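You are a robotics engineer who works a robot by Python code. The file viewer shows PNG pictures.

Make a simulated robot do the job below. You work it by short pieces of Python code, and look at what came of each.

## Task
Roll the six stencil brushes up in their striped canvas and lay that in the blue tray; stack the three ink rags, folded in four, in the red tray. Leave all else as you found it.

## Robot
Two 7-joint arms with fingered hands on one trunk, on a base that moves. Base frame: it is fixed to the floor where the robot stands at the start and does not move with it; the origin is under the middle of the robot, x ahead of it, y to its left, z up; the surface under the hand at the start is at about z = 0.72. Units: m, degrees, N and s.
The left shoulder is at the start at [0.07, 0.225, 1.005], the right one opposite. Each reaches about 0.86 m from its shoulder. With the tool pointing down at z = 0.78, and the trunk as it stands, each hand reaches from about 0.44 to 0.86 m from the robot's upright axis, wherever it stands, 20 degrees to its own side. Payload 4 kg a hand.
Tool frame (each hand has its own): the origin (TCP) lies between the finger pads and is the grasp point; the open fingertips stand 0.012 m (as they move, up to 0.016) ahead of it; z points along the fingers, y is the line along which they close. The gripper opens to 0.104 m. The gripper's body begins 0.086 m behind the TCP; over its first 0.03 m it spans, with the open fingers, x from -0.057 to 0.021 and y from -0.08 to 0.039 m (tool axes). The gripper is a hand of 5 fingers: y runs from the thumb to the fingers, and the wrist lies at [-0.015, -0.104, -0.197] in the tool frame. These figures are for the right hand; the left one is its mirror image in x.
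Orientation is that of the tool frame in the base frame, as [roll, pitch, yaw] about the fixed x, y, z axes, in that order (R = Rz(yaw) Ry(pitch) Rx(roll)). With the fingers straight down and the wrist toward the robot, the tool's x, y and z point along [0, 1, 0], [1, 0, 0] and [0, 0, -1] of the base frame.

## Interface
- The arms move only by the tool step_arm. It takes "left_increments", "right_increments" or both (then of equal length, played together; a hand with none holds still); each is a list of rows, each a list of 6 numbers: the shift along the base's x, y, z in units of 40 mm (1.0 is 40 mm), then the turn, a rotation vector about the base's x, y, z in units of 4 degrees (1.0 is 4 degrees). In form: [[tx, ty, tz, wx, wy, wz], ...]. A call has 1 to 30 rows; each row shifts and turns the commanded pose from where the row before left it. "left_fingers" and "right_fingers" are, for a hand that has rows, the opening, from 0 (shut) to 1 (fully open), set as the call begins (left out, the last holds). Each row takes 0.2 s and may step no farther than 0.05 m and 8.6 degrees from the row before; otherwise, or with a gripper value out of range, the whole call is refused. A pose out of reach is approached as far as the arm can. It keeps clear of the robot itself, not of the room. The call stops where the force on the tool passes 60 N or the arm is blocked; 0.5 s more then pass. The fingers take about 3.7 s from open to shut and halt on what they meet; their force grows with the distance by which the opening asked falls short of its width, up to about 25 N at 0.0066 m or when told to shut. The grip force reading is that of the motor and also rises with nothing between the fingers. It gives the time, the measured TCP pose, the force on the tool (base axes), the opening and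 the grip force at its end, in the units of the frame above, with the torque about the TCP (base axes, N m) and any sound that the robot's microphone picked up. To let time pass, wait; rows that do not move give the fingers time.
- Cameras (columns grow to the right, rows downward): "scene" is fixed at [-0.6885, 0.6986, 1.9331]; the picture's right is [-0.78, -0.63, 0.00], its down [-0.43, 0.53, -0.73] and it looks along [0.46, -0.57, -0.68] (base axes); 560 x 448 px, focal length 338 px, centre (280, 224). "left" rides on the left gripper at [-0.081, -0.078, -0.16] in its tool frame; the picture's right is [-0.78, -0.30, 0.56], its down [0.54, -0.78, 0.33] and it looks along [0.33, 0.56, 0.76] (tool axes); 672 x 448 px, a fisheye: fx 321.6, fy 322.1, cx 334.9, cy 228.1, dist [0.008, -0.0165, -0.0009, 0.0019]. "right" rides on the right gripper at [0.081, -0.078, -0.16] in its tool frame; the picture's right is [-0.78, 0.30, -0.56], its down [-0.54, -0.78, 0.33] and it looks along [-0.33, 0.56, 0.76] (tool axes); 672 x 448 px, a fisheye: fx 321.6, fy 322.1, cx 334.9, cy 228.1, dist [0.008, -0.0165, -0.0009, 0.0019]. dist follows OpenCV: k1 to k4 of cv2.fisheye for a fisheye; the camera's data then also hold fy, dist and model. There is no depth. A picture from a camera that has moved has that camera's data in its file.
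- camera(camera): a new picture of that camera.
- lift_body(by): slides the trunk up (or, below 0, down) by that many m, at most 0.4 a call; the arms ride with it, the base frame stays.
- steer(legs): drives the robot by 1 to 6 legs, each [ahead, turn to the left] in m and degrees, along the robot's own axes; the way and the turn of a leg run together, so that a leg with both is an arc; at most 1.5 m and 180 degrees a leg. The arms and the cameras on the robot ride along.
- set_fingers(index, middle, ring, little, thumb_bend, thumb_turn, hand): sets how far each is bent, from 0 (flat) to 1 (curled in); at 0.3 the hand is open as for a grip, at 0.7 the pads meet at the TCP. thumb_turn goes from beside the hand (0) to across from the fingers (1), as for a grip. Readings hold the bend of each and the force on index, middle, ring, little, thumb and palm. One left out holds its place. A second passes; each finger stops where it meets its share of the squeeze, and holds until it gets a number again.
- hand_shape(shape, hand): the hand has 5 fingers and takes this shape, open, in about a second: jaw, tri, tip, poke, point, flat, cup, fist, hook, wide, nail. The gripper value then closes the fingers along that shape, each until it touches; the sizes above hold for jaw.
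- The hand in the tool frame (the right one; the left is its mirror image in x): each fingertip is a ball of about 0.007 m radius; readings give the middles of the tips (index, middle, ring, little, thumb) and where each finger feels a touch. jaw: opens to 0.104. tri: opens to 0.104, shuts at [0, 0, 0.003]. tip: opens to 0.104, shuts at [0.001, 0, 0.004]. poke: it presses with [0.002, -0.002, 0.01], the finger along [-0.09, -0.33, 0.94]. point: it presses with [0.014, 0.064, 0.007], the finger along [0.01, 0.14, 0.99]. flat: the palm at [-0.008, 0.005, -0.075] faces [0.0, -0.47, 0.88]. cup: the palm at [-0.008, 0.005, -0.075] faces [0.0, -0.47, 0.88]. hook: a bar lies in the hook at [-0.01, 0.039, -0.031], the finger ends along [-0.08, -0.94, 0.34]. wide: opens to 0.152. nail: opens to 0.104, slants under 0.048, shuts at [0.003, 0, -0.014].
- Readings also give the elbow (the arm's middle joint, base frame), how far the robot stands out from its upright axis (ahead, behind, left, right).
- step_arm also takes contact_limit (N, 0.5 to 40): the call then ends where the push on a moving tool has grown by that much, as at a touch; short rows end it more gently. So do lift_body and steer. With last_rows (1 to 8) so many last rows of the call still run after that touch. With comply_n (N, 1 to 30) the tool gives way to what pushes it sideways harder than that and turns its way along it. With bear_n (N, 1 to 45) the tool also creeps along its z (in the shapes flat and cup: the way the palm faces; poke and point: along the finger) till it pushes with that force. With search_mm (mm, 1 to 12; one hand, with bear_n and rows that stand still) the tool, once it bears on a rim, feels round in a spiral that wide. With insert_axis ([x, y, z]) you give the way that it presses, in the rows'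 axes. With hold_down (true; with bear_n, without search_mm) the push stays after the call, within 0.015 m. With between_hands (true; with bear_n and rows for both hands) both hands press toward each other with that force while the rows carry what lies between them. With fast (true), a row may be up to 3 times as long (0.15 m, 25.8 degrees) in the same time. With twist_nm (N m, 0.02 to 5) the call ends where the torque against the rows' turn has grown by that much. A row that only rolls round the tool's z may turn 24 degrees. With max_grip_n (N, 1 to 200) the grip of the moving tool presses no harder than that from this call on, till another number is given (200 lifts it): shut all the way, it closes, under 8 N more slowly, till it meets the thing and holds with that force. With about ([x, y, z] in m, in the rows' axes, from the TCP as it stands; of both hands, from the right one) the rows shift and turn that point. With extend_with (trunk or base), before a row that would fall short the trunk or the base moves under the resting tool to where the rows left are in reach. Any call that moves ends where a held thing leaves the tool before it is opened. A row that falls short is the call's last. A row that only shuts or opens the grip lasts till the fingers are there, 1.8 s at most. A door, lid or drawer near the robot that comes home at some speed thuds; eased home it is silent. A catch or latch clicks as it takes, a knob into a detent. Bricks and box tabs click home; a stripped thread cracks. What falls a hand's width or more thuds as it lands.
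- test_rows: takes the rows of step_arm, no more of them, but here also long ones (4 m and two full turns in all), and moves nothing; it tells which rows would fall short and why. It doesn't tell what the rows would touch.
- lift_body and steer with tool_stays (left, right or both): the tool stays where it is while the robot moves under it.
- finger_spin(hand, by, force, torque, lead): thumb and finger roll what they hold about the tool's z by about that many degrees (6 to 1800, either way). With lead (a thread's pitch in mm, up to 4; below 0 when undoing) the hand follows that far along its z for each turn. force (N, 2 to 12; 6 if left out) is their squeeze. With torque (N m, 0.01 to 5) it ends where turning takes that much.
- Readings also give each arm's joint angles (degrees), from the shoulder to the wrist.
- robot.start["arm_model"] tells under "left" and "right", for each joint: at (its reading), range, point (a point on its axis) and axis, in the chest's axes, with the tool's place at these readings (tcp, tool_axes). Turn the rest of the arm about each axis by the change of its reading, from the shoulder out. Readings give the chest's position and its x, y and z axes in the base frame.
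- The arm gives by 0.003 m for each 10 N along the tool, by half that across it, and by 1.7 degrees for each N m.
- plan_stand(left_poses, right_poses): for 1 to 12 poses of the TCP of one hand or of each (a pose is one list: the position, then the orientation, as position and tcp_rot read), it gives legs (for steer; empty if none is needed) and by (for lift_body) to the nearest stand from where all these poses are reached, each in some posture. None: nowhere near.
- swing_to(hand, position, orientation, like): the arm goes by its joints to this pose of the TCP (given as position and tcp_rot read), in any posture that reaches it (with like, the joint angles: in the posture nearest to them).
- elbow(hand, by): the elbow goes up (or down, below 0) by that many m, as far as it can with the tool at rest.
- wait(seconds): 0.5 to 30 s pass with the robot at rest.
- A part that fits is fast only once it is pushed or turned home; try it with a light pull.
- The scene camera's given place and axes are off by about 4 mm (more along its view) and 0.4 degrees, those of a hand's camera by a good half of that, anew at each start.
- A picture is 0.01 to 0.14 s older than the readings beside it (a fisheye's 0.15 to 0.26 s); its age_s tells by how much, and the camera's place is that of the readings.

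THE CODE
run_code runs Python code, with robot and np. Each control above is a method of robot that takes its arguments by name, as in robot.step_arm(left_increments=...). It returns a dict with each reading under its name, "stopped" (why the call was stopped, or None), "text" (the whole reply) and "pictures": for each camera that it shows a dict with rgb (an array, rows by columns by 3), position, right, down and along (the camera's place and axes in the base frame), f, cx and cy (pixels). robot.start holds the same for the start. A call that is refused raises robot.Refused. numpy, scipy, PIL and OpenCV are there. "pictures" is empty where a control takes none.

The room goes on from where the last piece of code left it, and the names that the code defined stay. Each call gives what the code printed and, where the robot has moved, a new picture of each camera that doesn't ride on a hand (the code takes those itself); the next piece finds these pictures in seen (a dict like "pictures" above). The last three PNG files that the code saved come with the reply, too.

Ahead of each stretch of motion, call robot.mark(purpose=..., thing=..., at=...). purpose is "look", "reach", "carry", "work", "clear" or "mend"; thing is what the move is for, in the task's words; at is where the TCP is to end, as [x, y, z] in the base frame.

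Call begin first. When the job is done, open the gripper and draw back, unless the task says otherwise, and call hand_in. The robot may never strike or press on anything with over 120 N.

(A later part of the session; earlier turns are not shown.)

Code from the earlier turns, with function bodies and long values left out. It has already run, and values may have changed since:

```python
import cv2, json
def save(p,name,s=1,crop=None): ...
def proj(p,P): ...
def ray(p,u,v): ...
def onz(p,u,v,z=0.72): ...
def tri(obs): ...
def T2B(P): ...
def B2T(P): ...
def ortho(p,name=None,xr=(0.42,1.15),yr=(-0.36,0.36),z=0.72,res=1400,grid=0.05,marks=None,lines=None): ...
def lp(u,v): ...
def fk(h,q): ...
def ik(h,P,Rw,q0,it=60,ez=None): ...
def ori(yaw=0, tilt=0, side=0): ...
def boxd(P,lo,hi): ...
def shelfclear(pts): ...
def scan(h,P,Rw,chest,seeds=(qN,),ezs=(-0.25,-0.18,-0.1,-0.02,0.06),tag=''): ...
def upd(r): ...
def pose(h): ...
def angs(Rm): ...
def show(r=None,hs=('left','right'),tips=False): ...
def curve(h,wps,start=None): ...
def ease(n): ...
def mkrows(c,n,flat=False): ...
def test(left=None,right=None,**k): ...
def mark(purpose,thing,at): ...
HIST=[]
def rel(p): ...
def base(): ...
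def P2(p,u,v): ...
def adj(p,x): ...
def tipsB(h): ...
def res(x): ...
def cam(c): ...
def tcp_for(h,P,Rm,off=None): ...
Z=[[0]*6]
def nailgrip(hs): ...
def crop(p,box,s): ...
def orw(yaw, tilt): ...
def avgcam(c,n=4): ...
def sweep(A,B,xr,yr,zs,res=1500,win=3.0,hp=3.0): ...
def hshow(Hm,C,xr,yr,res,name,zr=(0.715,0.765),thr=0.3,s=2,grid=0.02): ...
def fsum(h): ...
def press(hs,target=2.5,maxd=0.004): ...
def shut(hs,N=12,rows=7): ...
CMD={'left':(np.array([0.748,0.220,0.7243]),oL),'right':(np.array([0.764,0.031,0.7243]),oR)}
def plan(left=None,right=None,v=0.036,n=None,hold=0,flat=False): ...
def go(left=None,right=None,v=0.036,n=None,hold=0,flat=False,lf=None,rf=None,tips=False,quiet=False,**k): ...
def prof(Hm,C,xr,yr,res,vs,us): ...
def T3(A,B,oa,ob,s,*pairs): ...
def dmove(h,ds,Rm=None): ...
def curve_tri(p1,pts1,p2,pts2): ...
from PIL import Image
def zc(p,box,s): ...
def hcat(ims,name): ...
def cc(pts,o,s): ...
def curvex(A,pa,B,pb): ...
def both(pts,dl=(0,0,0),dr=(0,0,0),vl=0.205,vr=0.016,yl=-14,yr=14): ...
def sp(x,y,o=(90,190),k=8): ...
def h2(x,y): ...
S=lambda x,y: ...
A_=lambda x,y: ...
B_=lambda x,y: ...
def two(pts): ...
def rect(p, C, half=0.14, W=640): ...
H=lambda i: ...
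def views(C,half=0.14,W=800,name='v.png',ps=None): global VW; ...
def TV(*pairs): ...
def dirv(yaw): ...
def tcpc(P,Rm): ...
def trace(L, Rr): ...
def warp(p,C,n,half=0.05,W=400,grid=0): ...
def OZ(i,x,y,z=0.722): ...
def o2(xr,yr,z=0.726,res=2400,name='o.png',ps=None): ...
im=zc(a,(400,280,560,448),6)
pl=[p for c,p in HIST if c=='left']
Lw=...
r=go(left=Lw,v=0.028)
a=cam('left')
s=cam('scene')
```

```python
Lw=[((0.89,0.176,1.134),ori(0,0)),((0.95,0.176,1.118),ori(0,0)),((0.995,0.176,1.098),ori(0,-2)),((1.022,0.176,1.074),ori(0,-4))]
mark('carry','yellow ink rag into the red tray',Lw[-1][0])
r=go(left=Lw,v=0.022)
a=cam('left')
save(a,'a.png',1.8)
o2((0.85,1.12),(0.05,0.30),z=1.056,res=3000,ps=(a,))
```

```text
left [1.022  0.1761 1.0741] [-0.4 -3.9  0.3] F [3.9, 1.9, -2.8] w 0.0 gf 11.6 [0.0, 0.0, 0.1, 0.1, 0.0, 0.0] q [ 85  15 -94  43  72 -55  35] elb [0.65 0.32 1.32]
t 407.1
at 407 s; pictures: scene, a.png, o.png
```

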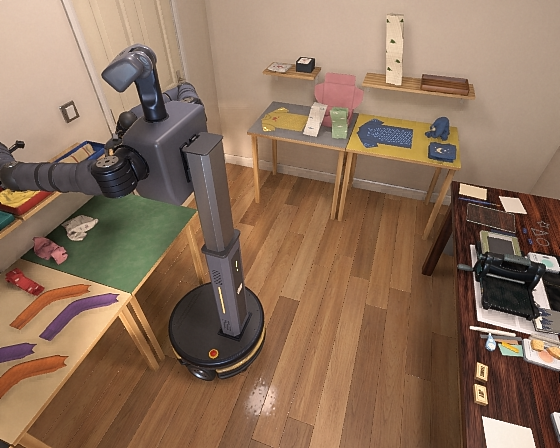

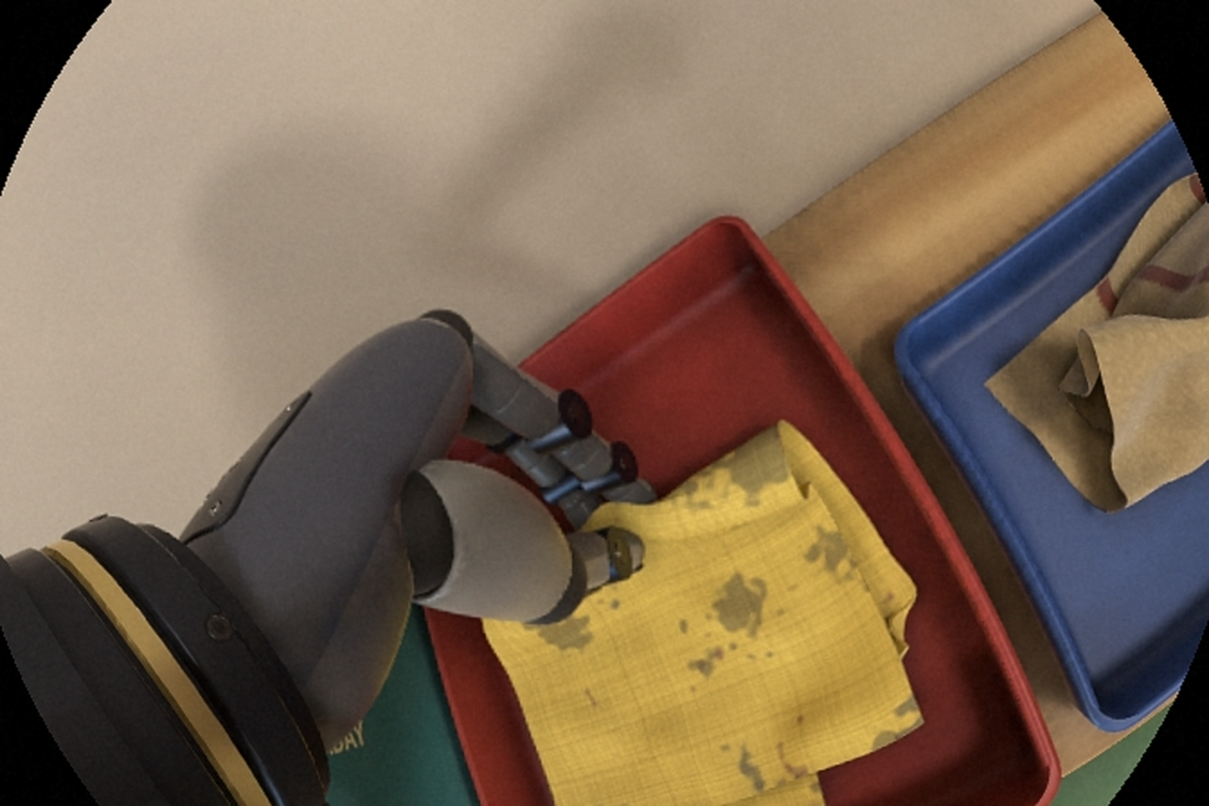

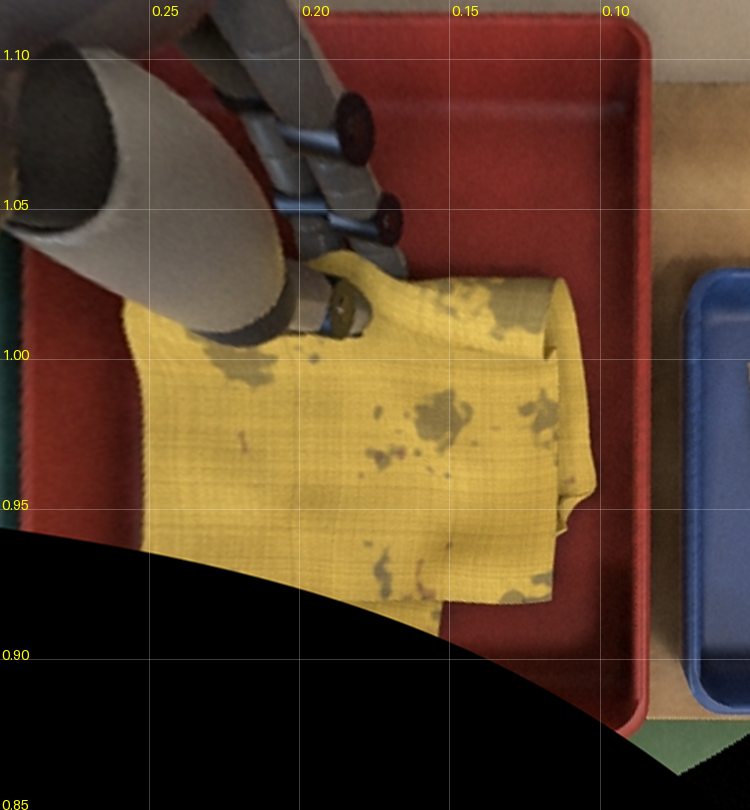

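```python
Lw=[((0.985,0.176,1.135),ori(0,-2)),((0.93,0.172,1.205),ori(-3,0)),((0.85,0.15,1.205),ori(-22,0)),((0.785,0.07,1.15),ori(-62,0)),((0.768,0.015,1.105),ori(-85,0))]
r=test(left=Lw,v=0.03)
if 'every row is in reach' in r['text']:
    mark('mend','yellow ink rag, inspect the tucked corner',Lw[-1][0])
    r=go(left=Lw,v=0.03,hold=2)
    a=cam('left'); b=cam('right')
    views((0.76,0.01,1.03),half=0.10,W=800)
```

```text
21 rows: every row is in reach
left [0.7678 0.014  1.1048] [-84.8   0.3  -0.1] F [3.4, 1.1, -1.8] w 0.0 gf 12.0 [0.1, 0.0, 0.1, 0.0, 0.0, 0.0] q [ 83  28 -89  93  98 -54 -24] elb [0.63 0.39 1.31]
t 411.7
at 412 s; pictures: scene, v.png
```

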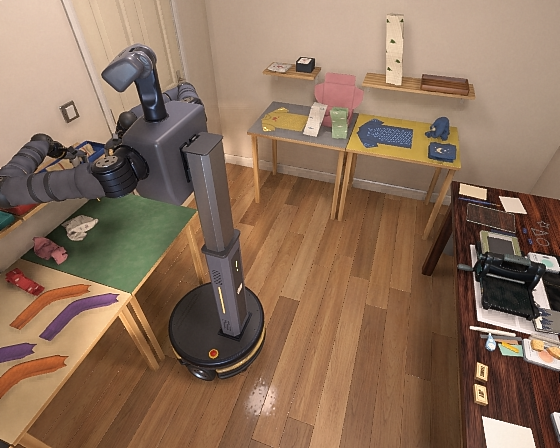

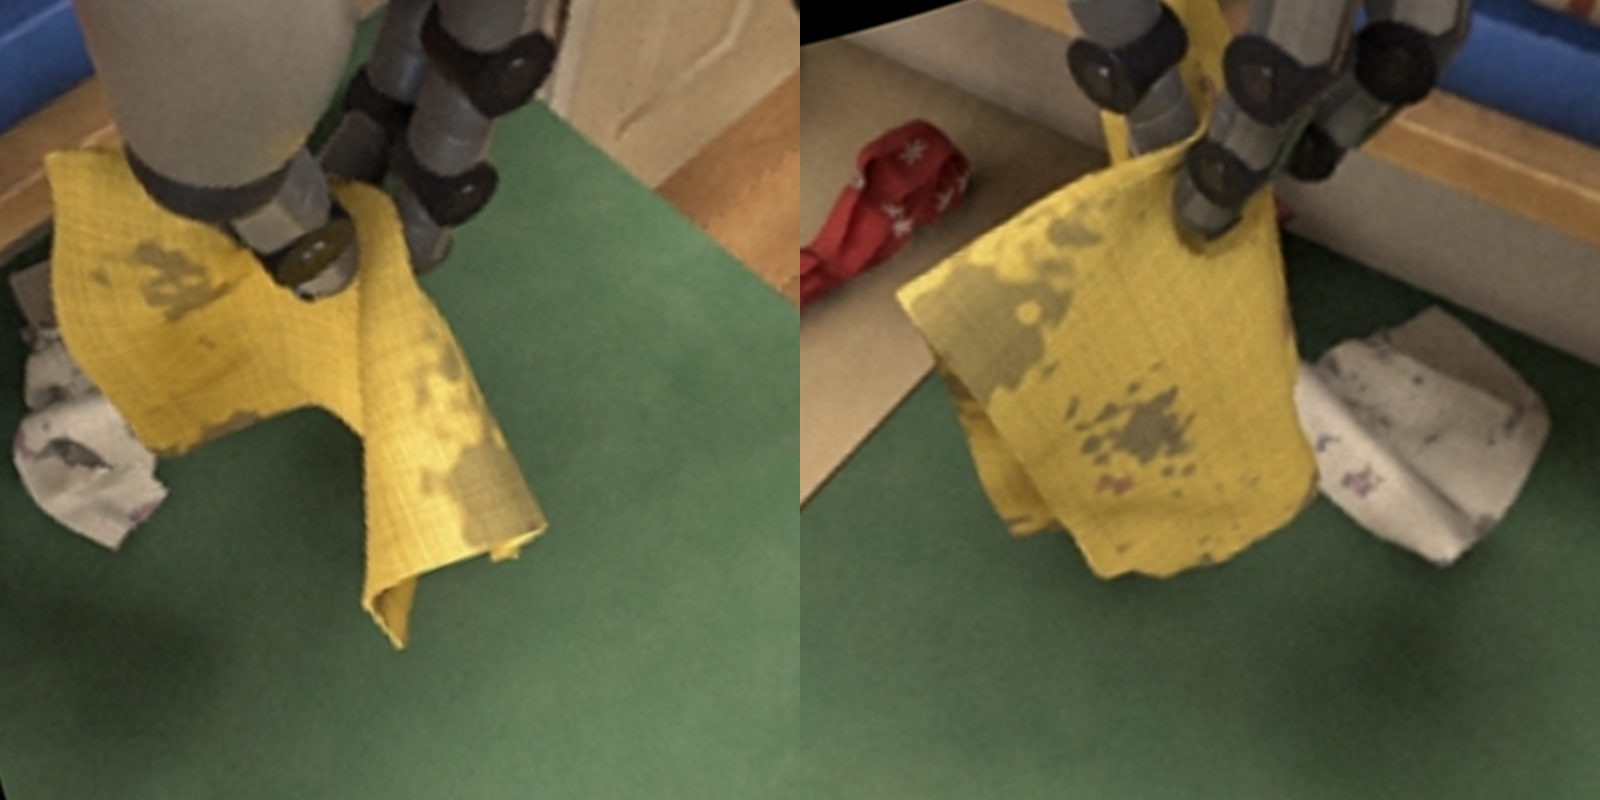

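```python
a=avgcam('left'); b=avgcam('right')
views((0.76,0.01,1.03),half=0.10,W=800)
zc(b,(190,0,330,110),8).save('z.png')
```

```text
at 412 s; pictures: v.png, z.png
```

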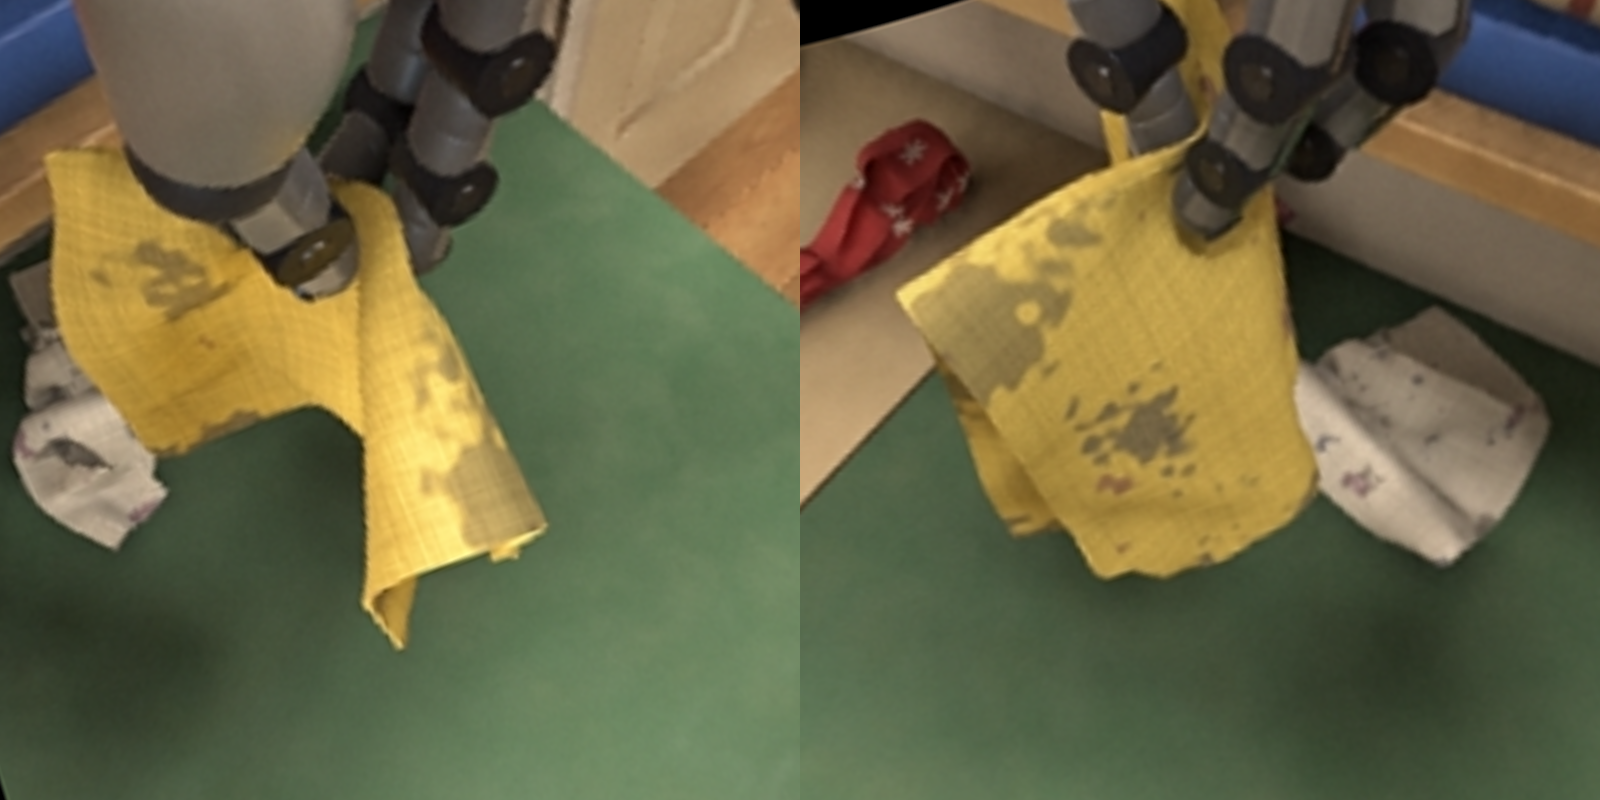

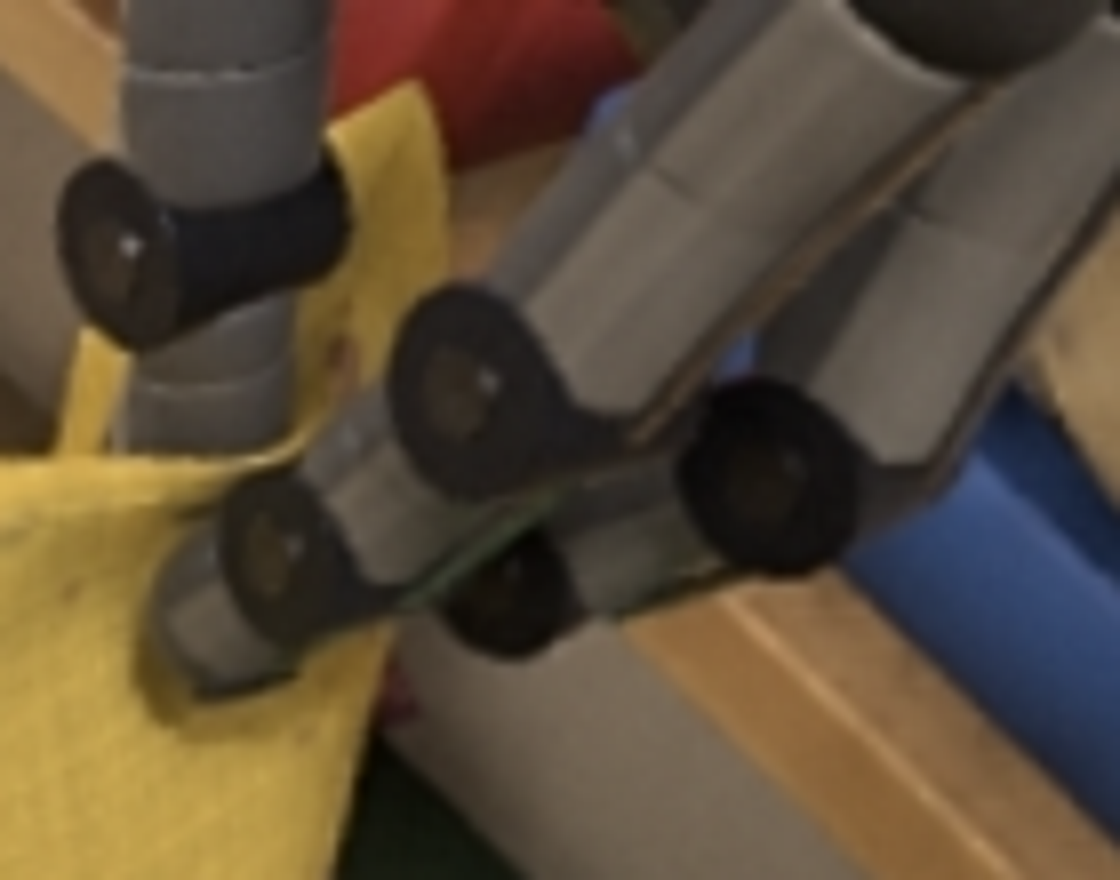

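```python
o=TV(('spine',545,528,900,290),('f1',493,560,1100,577),('f2',517,557,1100,577),('f3',517,557,1160,577),('t',400,648,1012,532),('farspine',47,157,1190,0))
for k in ('f1','f2','f3','t'): print(k,np.linalg.norm(o[k]-o['spine']))
```

```text
spine [0.702  0.0339 1.1127] [-1.6  0.1]
f1 [0.7189 0.0141 0.9987] [ 0.8 -0. ]
f2 [0.7147 0.0111 1.0079] [-0.2  0. ]
f3 [0.7219 0.0045 0.9945] [-7.1 -0.2]
t [0.7207 0.0461 0.9879] [0.1 0. ]
farspine [0.8203 0.0477 1.0976] [4.2 0.5]
f1 0.11694607903380634
f2 0.107945234332545
f3 0.12339979889145442
t 0.12672112463129354
at 412 s; pictures: none, as the robot has not moved
```

```python
Lw=[((0.785,0.10,1.13),ori(-48,0)),((0.83,0.168,1.145),ori(-8,0)),((0.89,0.176,1.136),ori(0,0)),((0.95,0.176,1.118),ori(0,0)),((0.995,0.176,1.098),ori(0,-2)),((1.022,0.176,1.074),ori(0,-4))]
r=test(left=Lw,v=0.028)
if 'every row is in reach' in r['text']:
    mark('carry','yellow ink rag into the red tray',Lw[-1][0])
    r=go(left=Lw,v=0.028)
    a=cam('left')
    save(a,'a.png',1.8)
    o2((0.85,1.12),(0.05,0.30),z=1.056,res=3000,ps=(a,))
```

```text
24 rows: every row is in reach
left [1.0231 0.1766 1.0745] [-0.  -4.2 -0. ] F [4.0, -0.6, -6.4] w 0.0 gf 11.7 [0.0, 0.0, 0.1, 0.1, 0.1, 0.1] q [ 84  14 -91  42  70 -56  35] elb [0.65 0.32 1.31]
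t 417.6
at 418 s; pictures: scene, a.png, o.png
```

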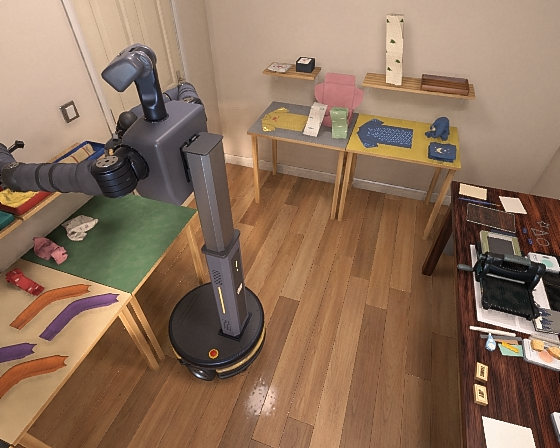

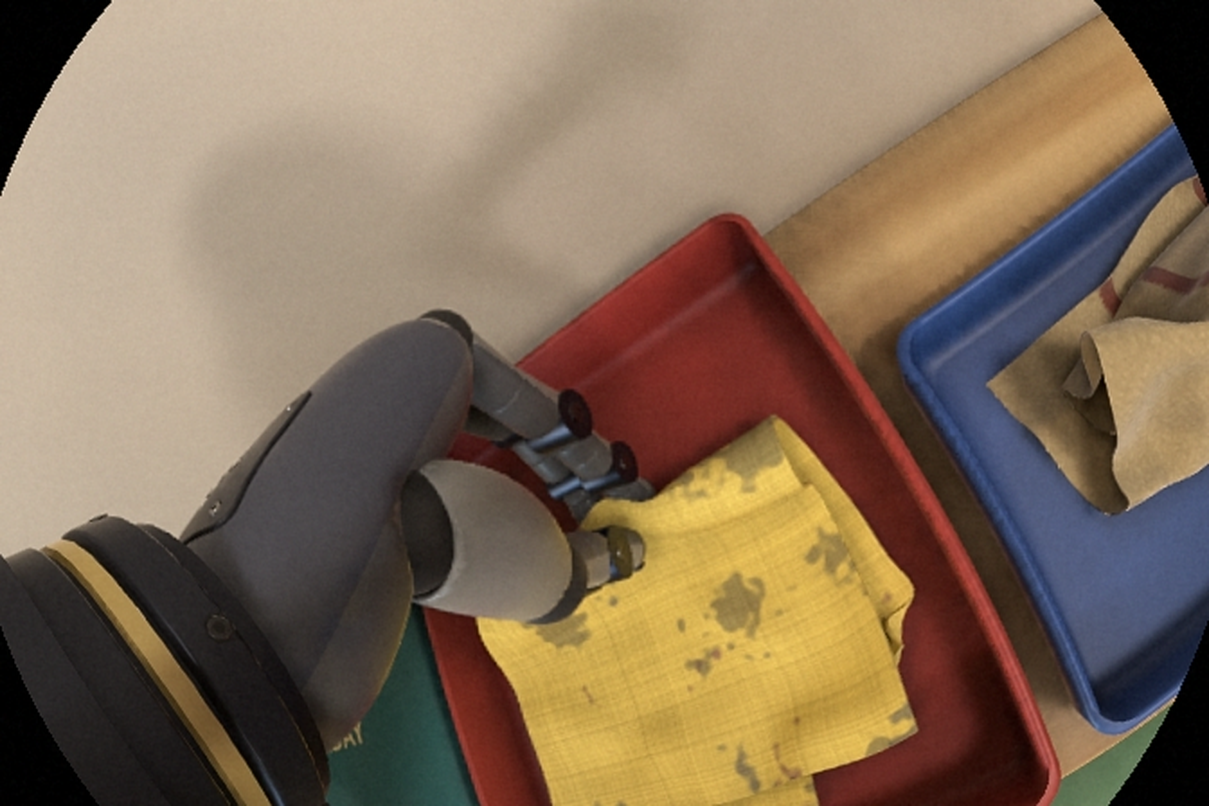

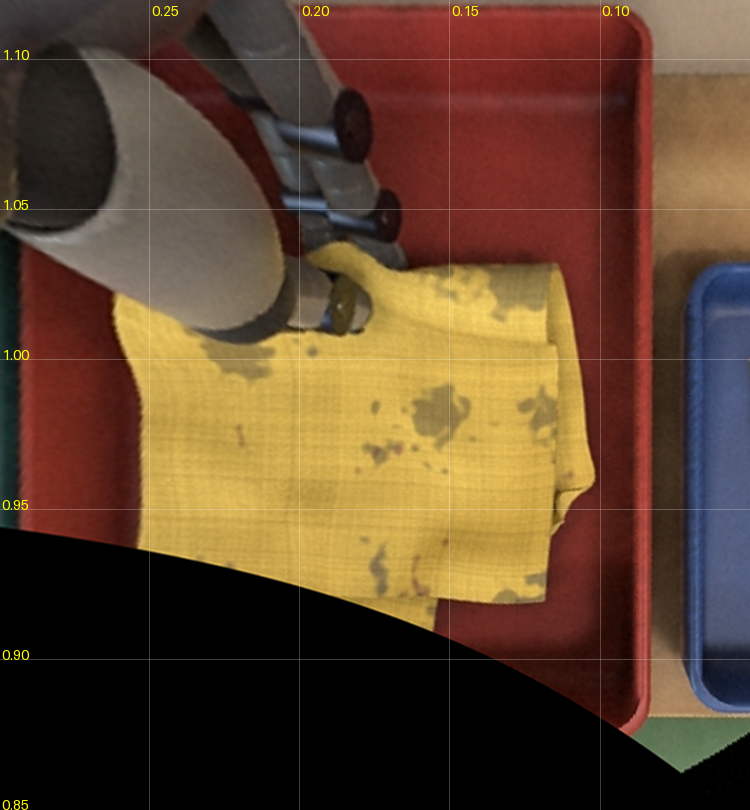

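```python
mark('clear','yellow ink rag',(0.93,0.19,1.16))
r=robot.step_arm(left_increments=Z*2,left_fingers=0.33);upd(r)
r=go(left=[((1.022,0.176,1.105),ori(0,-3)),((0.99,0.182,1.145),ori(0,0)),((0.93,0.19,1.16),ori(0,0))],v=0.028)
a=cam('left')
save(a,'a.png',1.8)
o2((0.85,1.12),(0.05,0.30),z=1.056,res=3000,ps=(a,))
```

```text
left [0.9302 0.1902 1.1601] [-0. -0. -0.] F [4.3, 3.3, -3.8] w 0.0357 gf 0.1 [0.1, 0.0, 0.0, 0.1, 0.1, 0.0] q [ 93  35 -93  85  63 -67  57] elb [0.61 0.43 1.36]
t 421.0
at 421 s; pictures: scene, a.png, o.png
```

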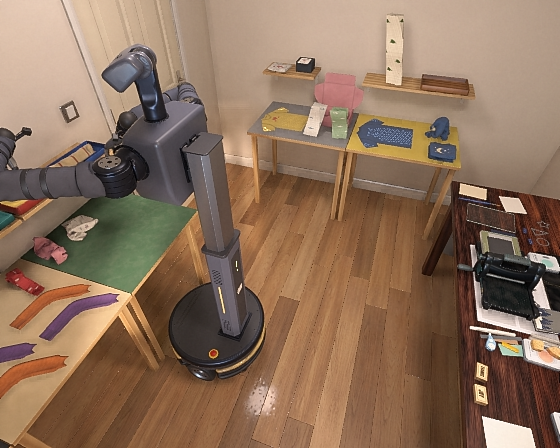

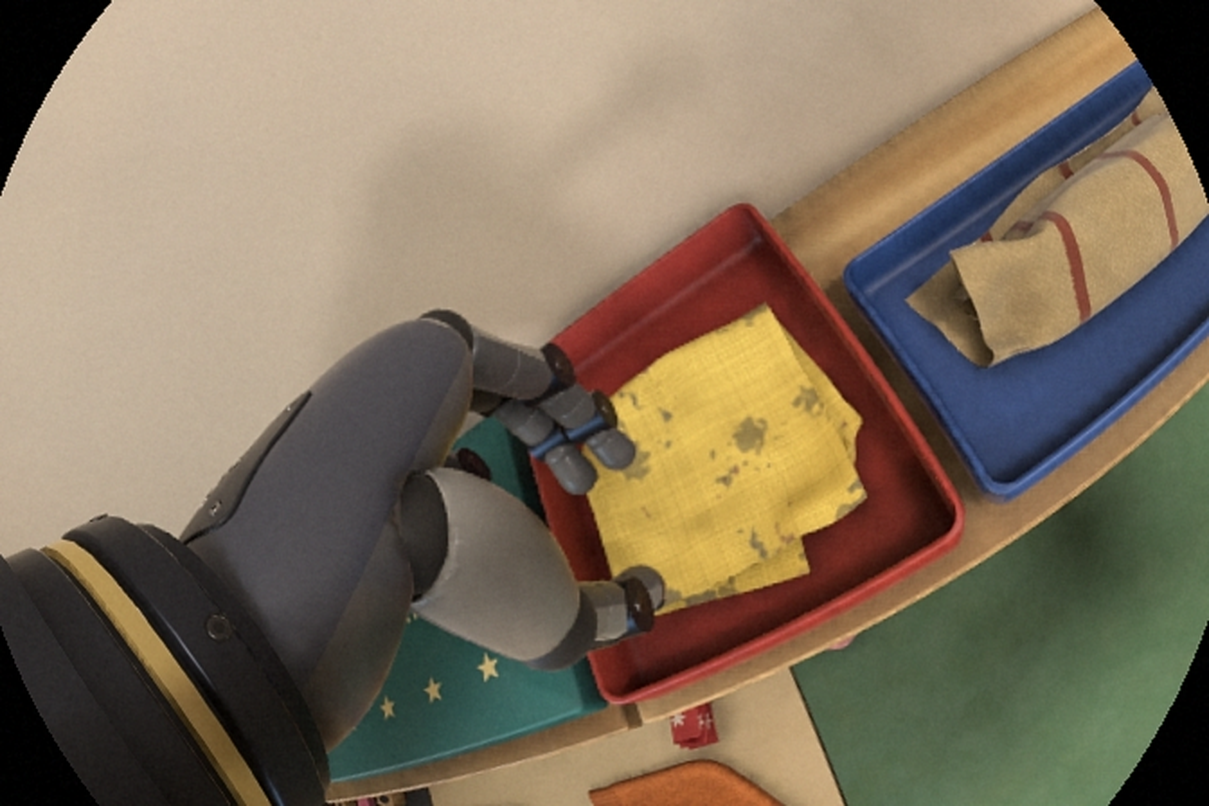

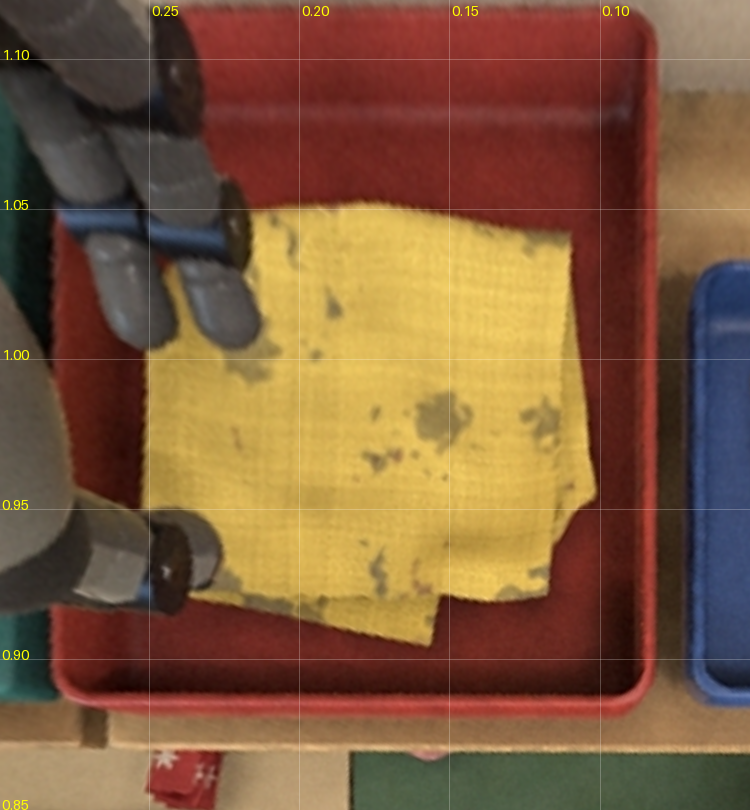

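```python
for i,(c,p) in enumerate(HIST):
    if i>len(HIST)-62 and c!='scene': print(i,c,np.round(B2T(p['position']),3))
```

```text
189 right [ 0.669 -0.081  1.224]
190 right [ 0.669 -0.081  1.224]
191 left [0.696 0.04  0.98 ]
193 right [ 0.669 -0.081  1.224]
194 left [0.69  0.068 1.023]
195 left [0.69  0.068 1.023]
196 right [ 0.669 -0.081  1.224]
198 left [0.69  0.068 1.023]
199 right [ 0.669 -0.081  1.224]
200 left [0.69  0.068 1.023]
201 right [ 0.669 -0.081  1.224]
202 left [0.673 0.036 1.001]
203 right [ 0.669 -0.081  1.224]
204 left [0.673 0.036 1.001]
205 right [ 0.669 -0.081  1.224]
206 left [0.673 0.036 1.001]
207 right [ 0.669 -0.081  1.224]
208 left [0.665 0.034 0.999]
209 right [ 0.669 -0.081  1.224]
210 left [0.624 0.037 1.133]
211 right [ 0.626 -0.038  1.144]
212 left [0.624 0.037 1.133]
213 right [ 0.626 -0.038  1.144]
215 left [0.624 0.037 1.133]
216 right [ 0.626 -0.038  1.144]
218 left [0.762 0.036 0.998]
219 right [ 0.763 -0.037  1.022]
220 left [0.762 0.036 0.998]
221 right [ 0.763 -0.037  1.022]
222 left [0.648 0.045 0.9  ]
223 right [ 0.626 -0.03   0.911]
224 left [0.668 0.046 0.901]
225 right [ 0.63  -0.029  0.91 ]
226 left [0.656 0.064 0.968]
227 right [ 0.627 -0.071  0.989]
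228 left [0.688 0.078 0.891]
229 right [ 0.626 -0.071  0.989]
230 left [0.688 0.076 0.892]
231 right [ 0.627 -0.071  0.989]
232 left [0.686 0.084 1.038]
233 right [ 0.628 -0.071  0.988]
234 left [0.744 0.095 1.359]
235 right [ 0.628 -0.071  1.248]
237 left [0.954 0.097 1.236]
239 left [0.954 0.097 1.236]
240 left [0.762 0.098 1.323]
242 left [0.956 0.095 1.236]
243 left [0.681 0.083 1.262]
244 right [ 0.628 -0.071  1.248]
245 left [0.681 0.083 1.262]
246 right [ 0.628 -0.071  1.248]
247 left [0.959 0.096 1.237]
248 left [0.854 0.11  1.318]
at 421 s; pictures: none, as the robot has not moved
```

```python
def multi(idx,C,half=0.10,W=560,name='v.png',cols=3):
    global VW
    rs=[rect(HIST[i][1],C,half,W) for i in idx];VW=[(HIST[i][1],r[1],k*W) for k,(i,r) in enumerate(zip(idx,rs))]
    n=len(idx);rows=(n+cols-1)//cols
    o=Image.new('RGB',(W*min(n,cols),W*rows))
    for k,r in enumerate(rs):
        im=np.array(r[0]).astype(float);im=np.clip(im*1.25,0,255).astype(np.uint8)
        o.paste(Image.fromarray(im),((k%cols)*W,(k//cols)*W))
    o.save(name)
multi([220,221,222,223,234,245],(0.97,0.03,0.735))
```

```text
at 421 s; pictures: v.png
```

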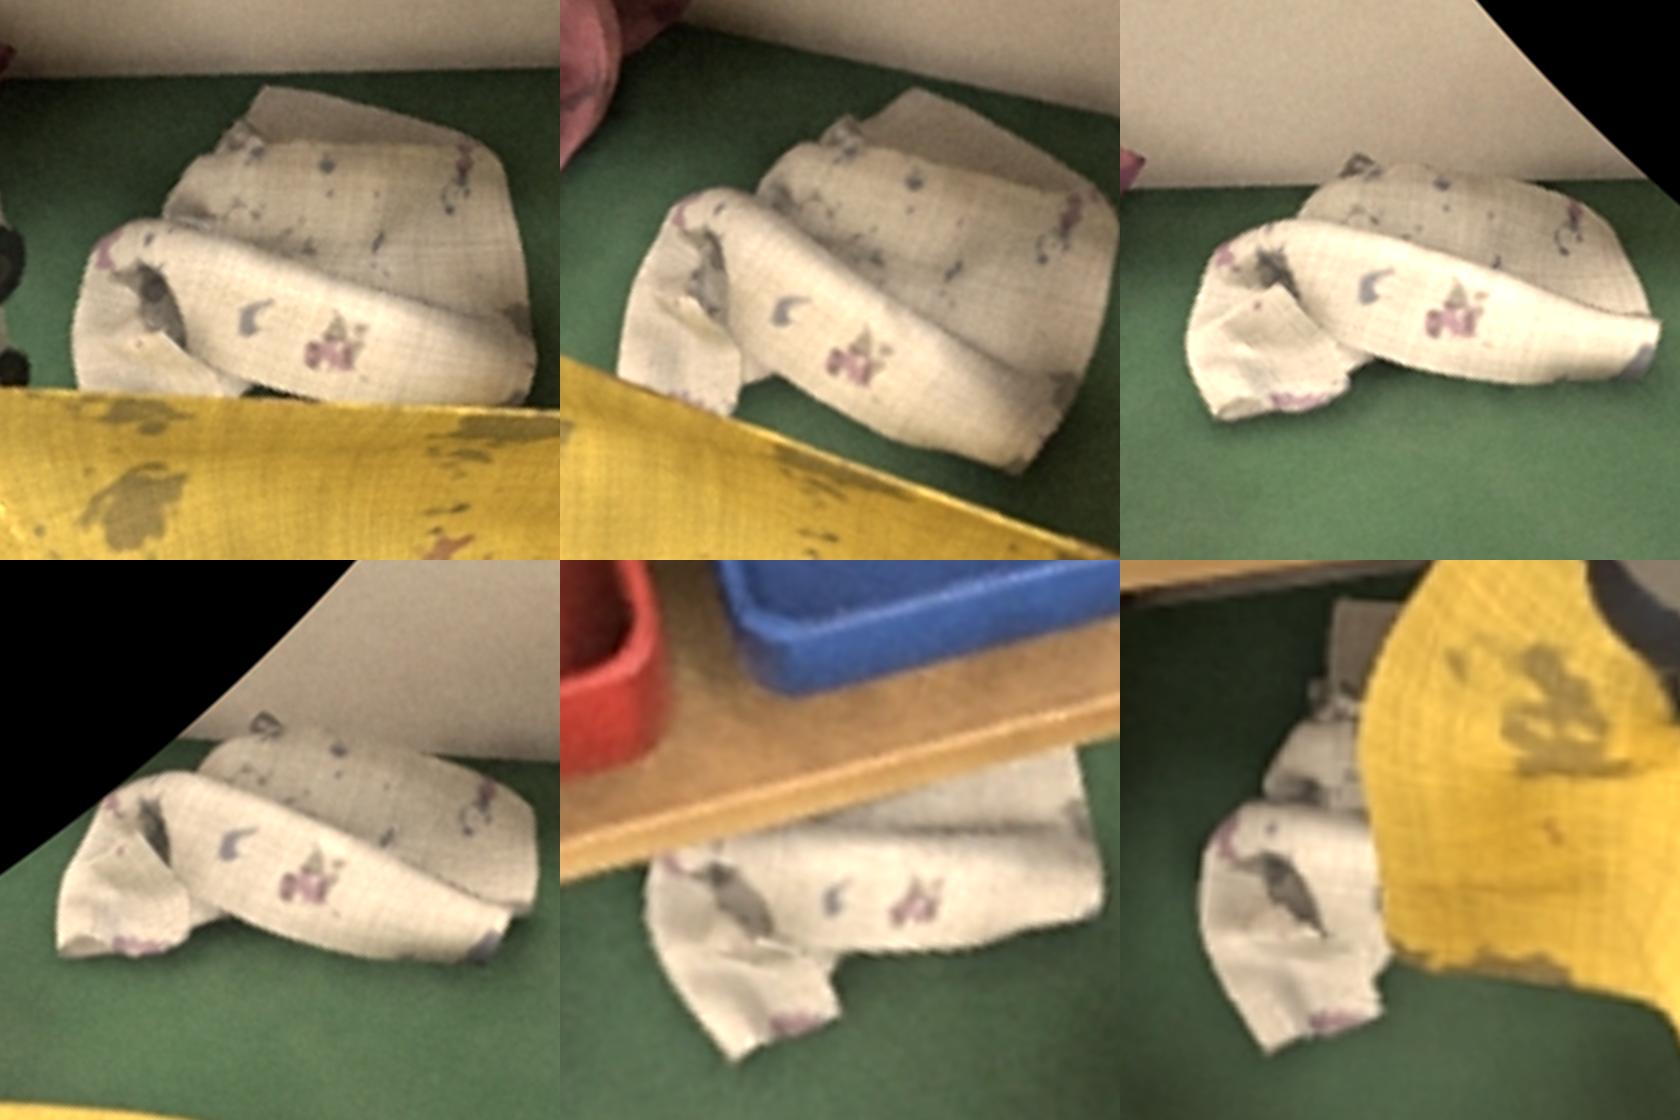

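```python
mark('clear','red tray',(0.755,0.19,0.87))
r=go(left=[((0.83,0.19,1.155),ori(-5,0)),((0.755,0.19,1.13),ori(-15,0))],v=0.036,quiet=True)
r=robot.lift_body(by=-0.26);show(r);CMD.clear();base()
a=avgcam('left'); b=avgcam('right')
views((0.93,0.07,0.74),half=0.07,W=800)
```

```text
left [0.7541 0.1896 0.8712] [-15.   -0.1   0. ] F [4.8, 2.9, -4.2] w 0.0357 gf 0.0 [0.0, 0.0, 0.0, 0.0, 0.0, 0.1] q [ 92  55 -96 125  56 -67  64] elb [0.54 0.52 1.09]
right [ 0.7178 -0.1349  0.8202] [12.2 -2.   0.3] F [0.3, -1.1, 0.4] w 0.0421 gf 0.2 [0.0, 0.0, 0.0, 0.1, 0.1, 0.0] q [  76   58  -88  130 -134   70 -114] elb [ 0.51 -0.46  1.04]
t 426.4
base [0.256 0.032] -0.3 chest [0.257 0.035 1.086]
at 426 s; pictures: scene, v.png
```

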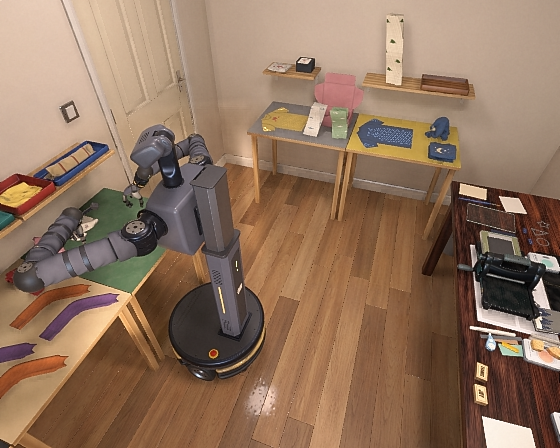

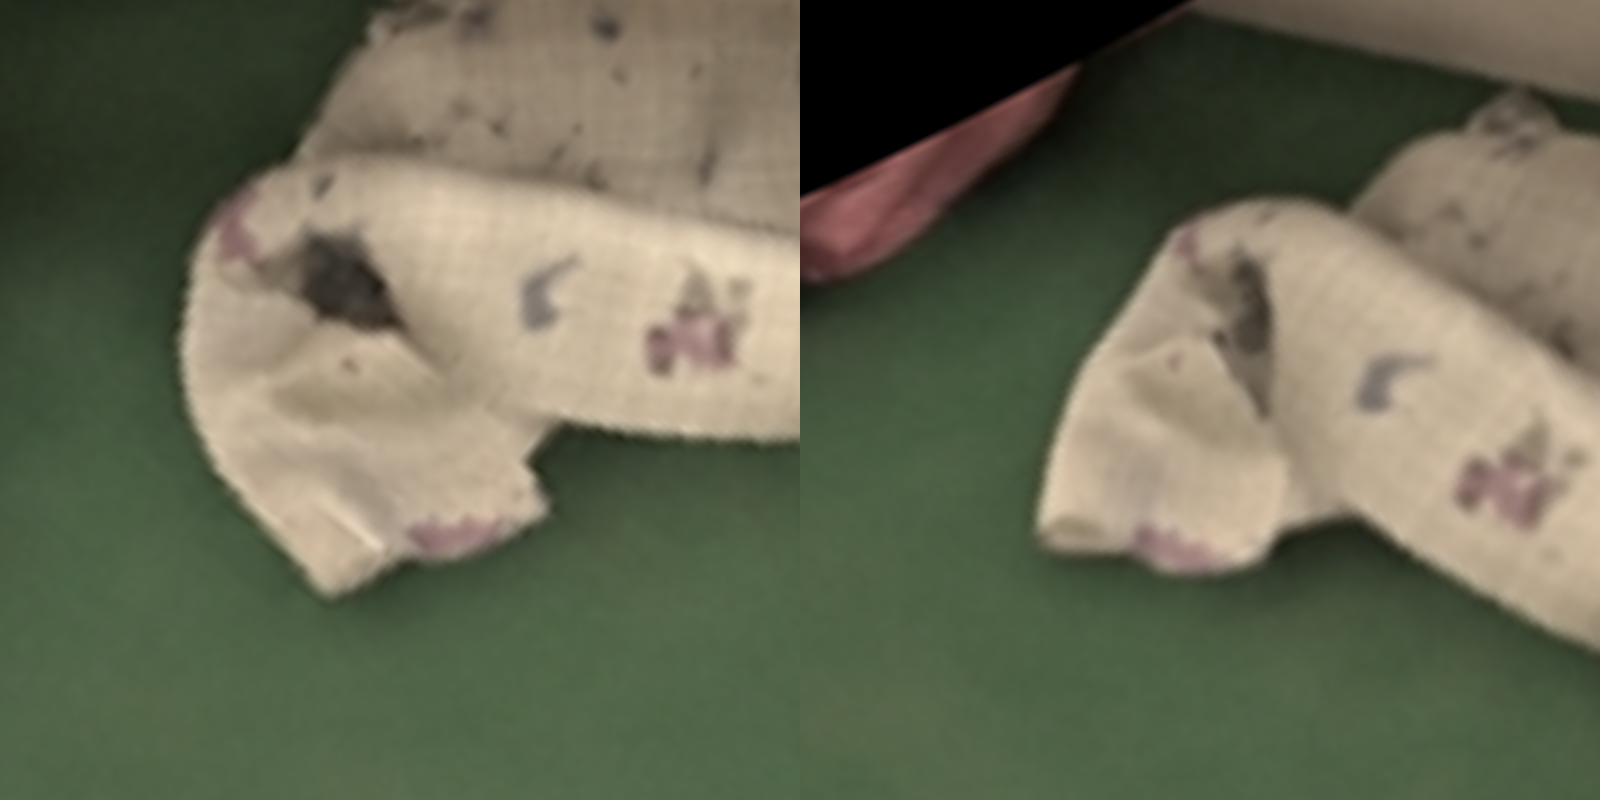

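```python
o=TV(('tip',392,330,1212,340),('spot',350,364,1175,360),('purple',455,535,1178,550),('loop',330,597,1040,542),('r',545,510,1270,550),('moon',540,305,1378,390),('purple2',235,240,1188,243),('farcorner',400,12,1515,95))
Rw_=[((0.80,-0.03,0.815),ori(12,0)),((0.865,0.04,0.805),ori(12,0))]
r=test(right=Rw_,v=0.032)
if 'every row is in reach' in r['text']:
    mark('reach','white ink rag, corner',(0.92,0.065,0.75))
    r=go(right=Rw_,v=0.032,rf=0.3)
    a=avgcam('left'); b=avgcam('right')
    views((0.93,0.07,0.74),half=0.07,W=800)
```

```text
tip [0.9363 0.07   0.7497] [0.4 0.7]
spot [0.9367 0.0775 0.7427] [0.4 0.6]
purple [0.9105 0.0646 0.7233] [0.3 0.5]
loop [0.9038 0.0883 0.7213] [0.1 0.2]
r [0.9108 0.0482 0.7274] [-0.3 -0.4]
moon [0.9429 0.0413 0.7434] [0.4 0.6]
purple2 [0.9725 0.0917 0.7428] [0.5 0.7]
farcorner [1.0257 0.0476 0.754 ] [-1.1 -1.9]
9 rows: every row is in reach
right [0.8652 0.0406 0.8046] [11.7 -0.4 -0. ] F [0.3, 0.0, -1.1] w 0.0318 gf 0.1 [0.0, 0.0, 0.1, 0.1, 0.0, 0.0] q [  78   18  -88   88 -134   69 -116] elb [ 0.64 -0.28  1.02]
t 428.6
at 429 s; pictures: scene, v.png
```

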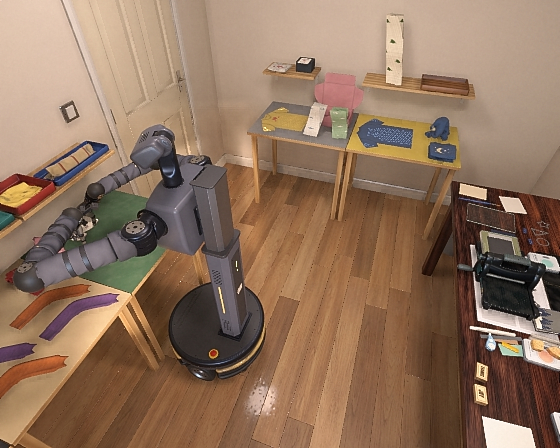

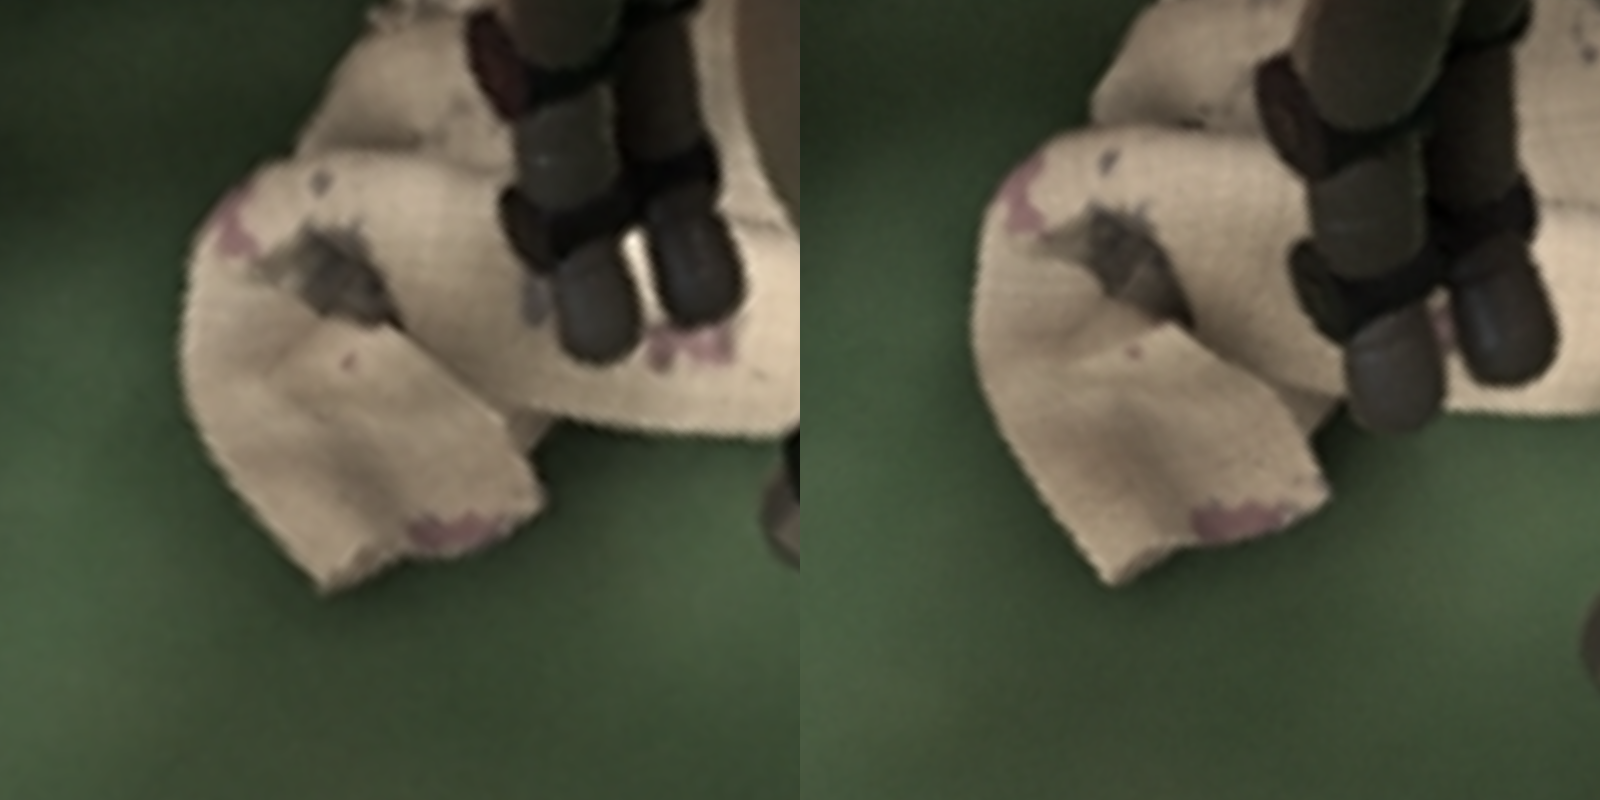

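```python
b=avgcam('right',16)
views((0.925,0.068,0.733),half=0.04,W=800,ps=(b,HIST[224][1]))
im=np.array(Image.open('v.png').convert('L')).astype(np.float32)
hp=im-cv2.GaussianBlur(im,(0,0),18)
Image.fromarray(np.clip(128+hp*9,0,255).astype(np.uint8)).save('g.png')
```

```text
at 429 s; pictures: v.png, g.png
```

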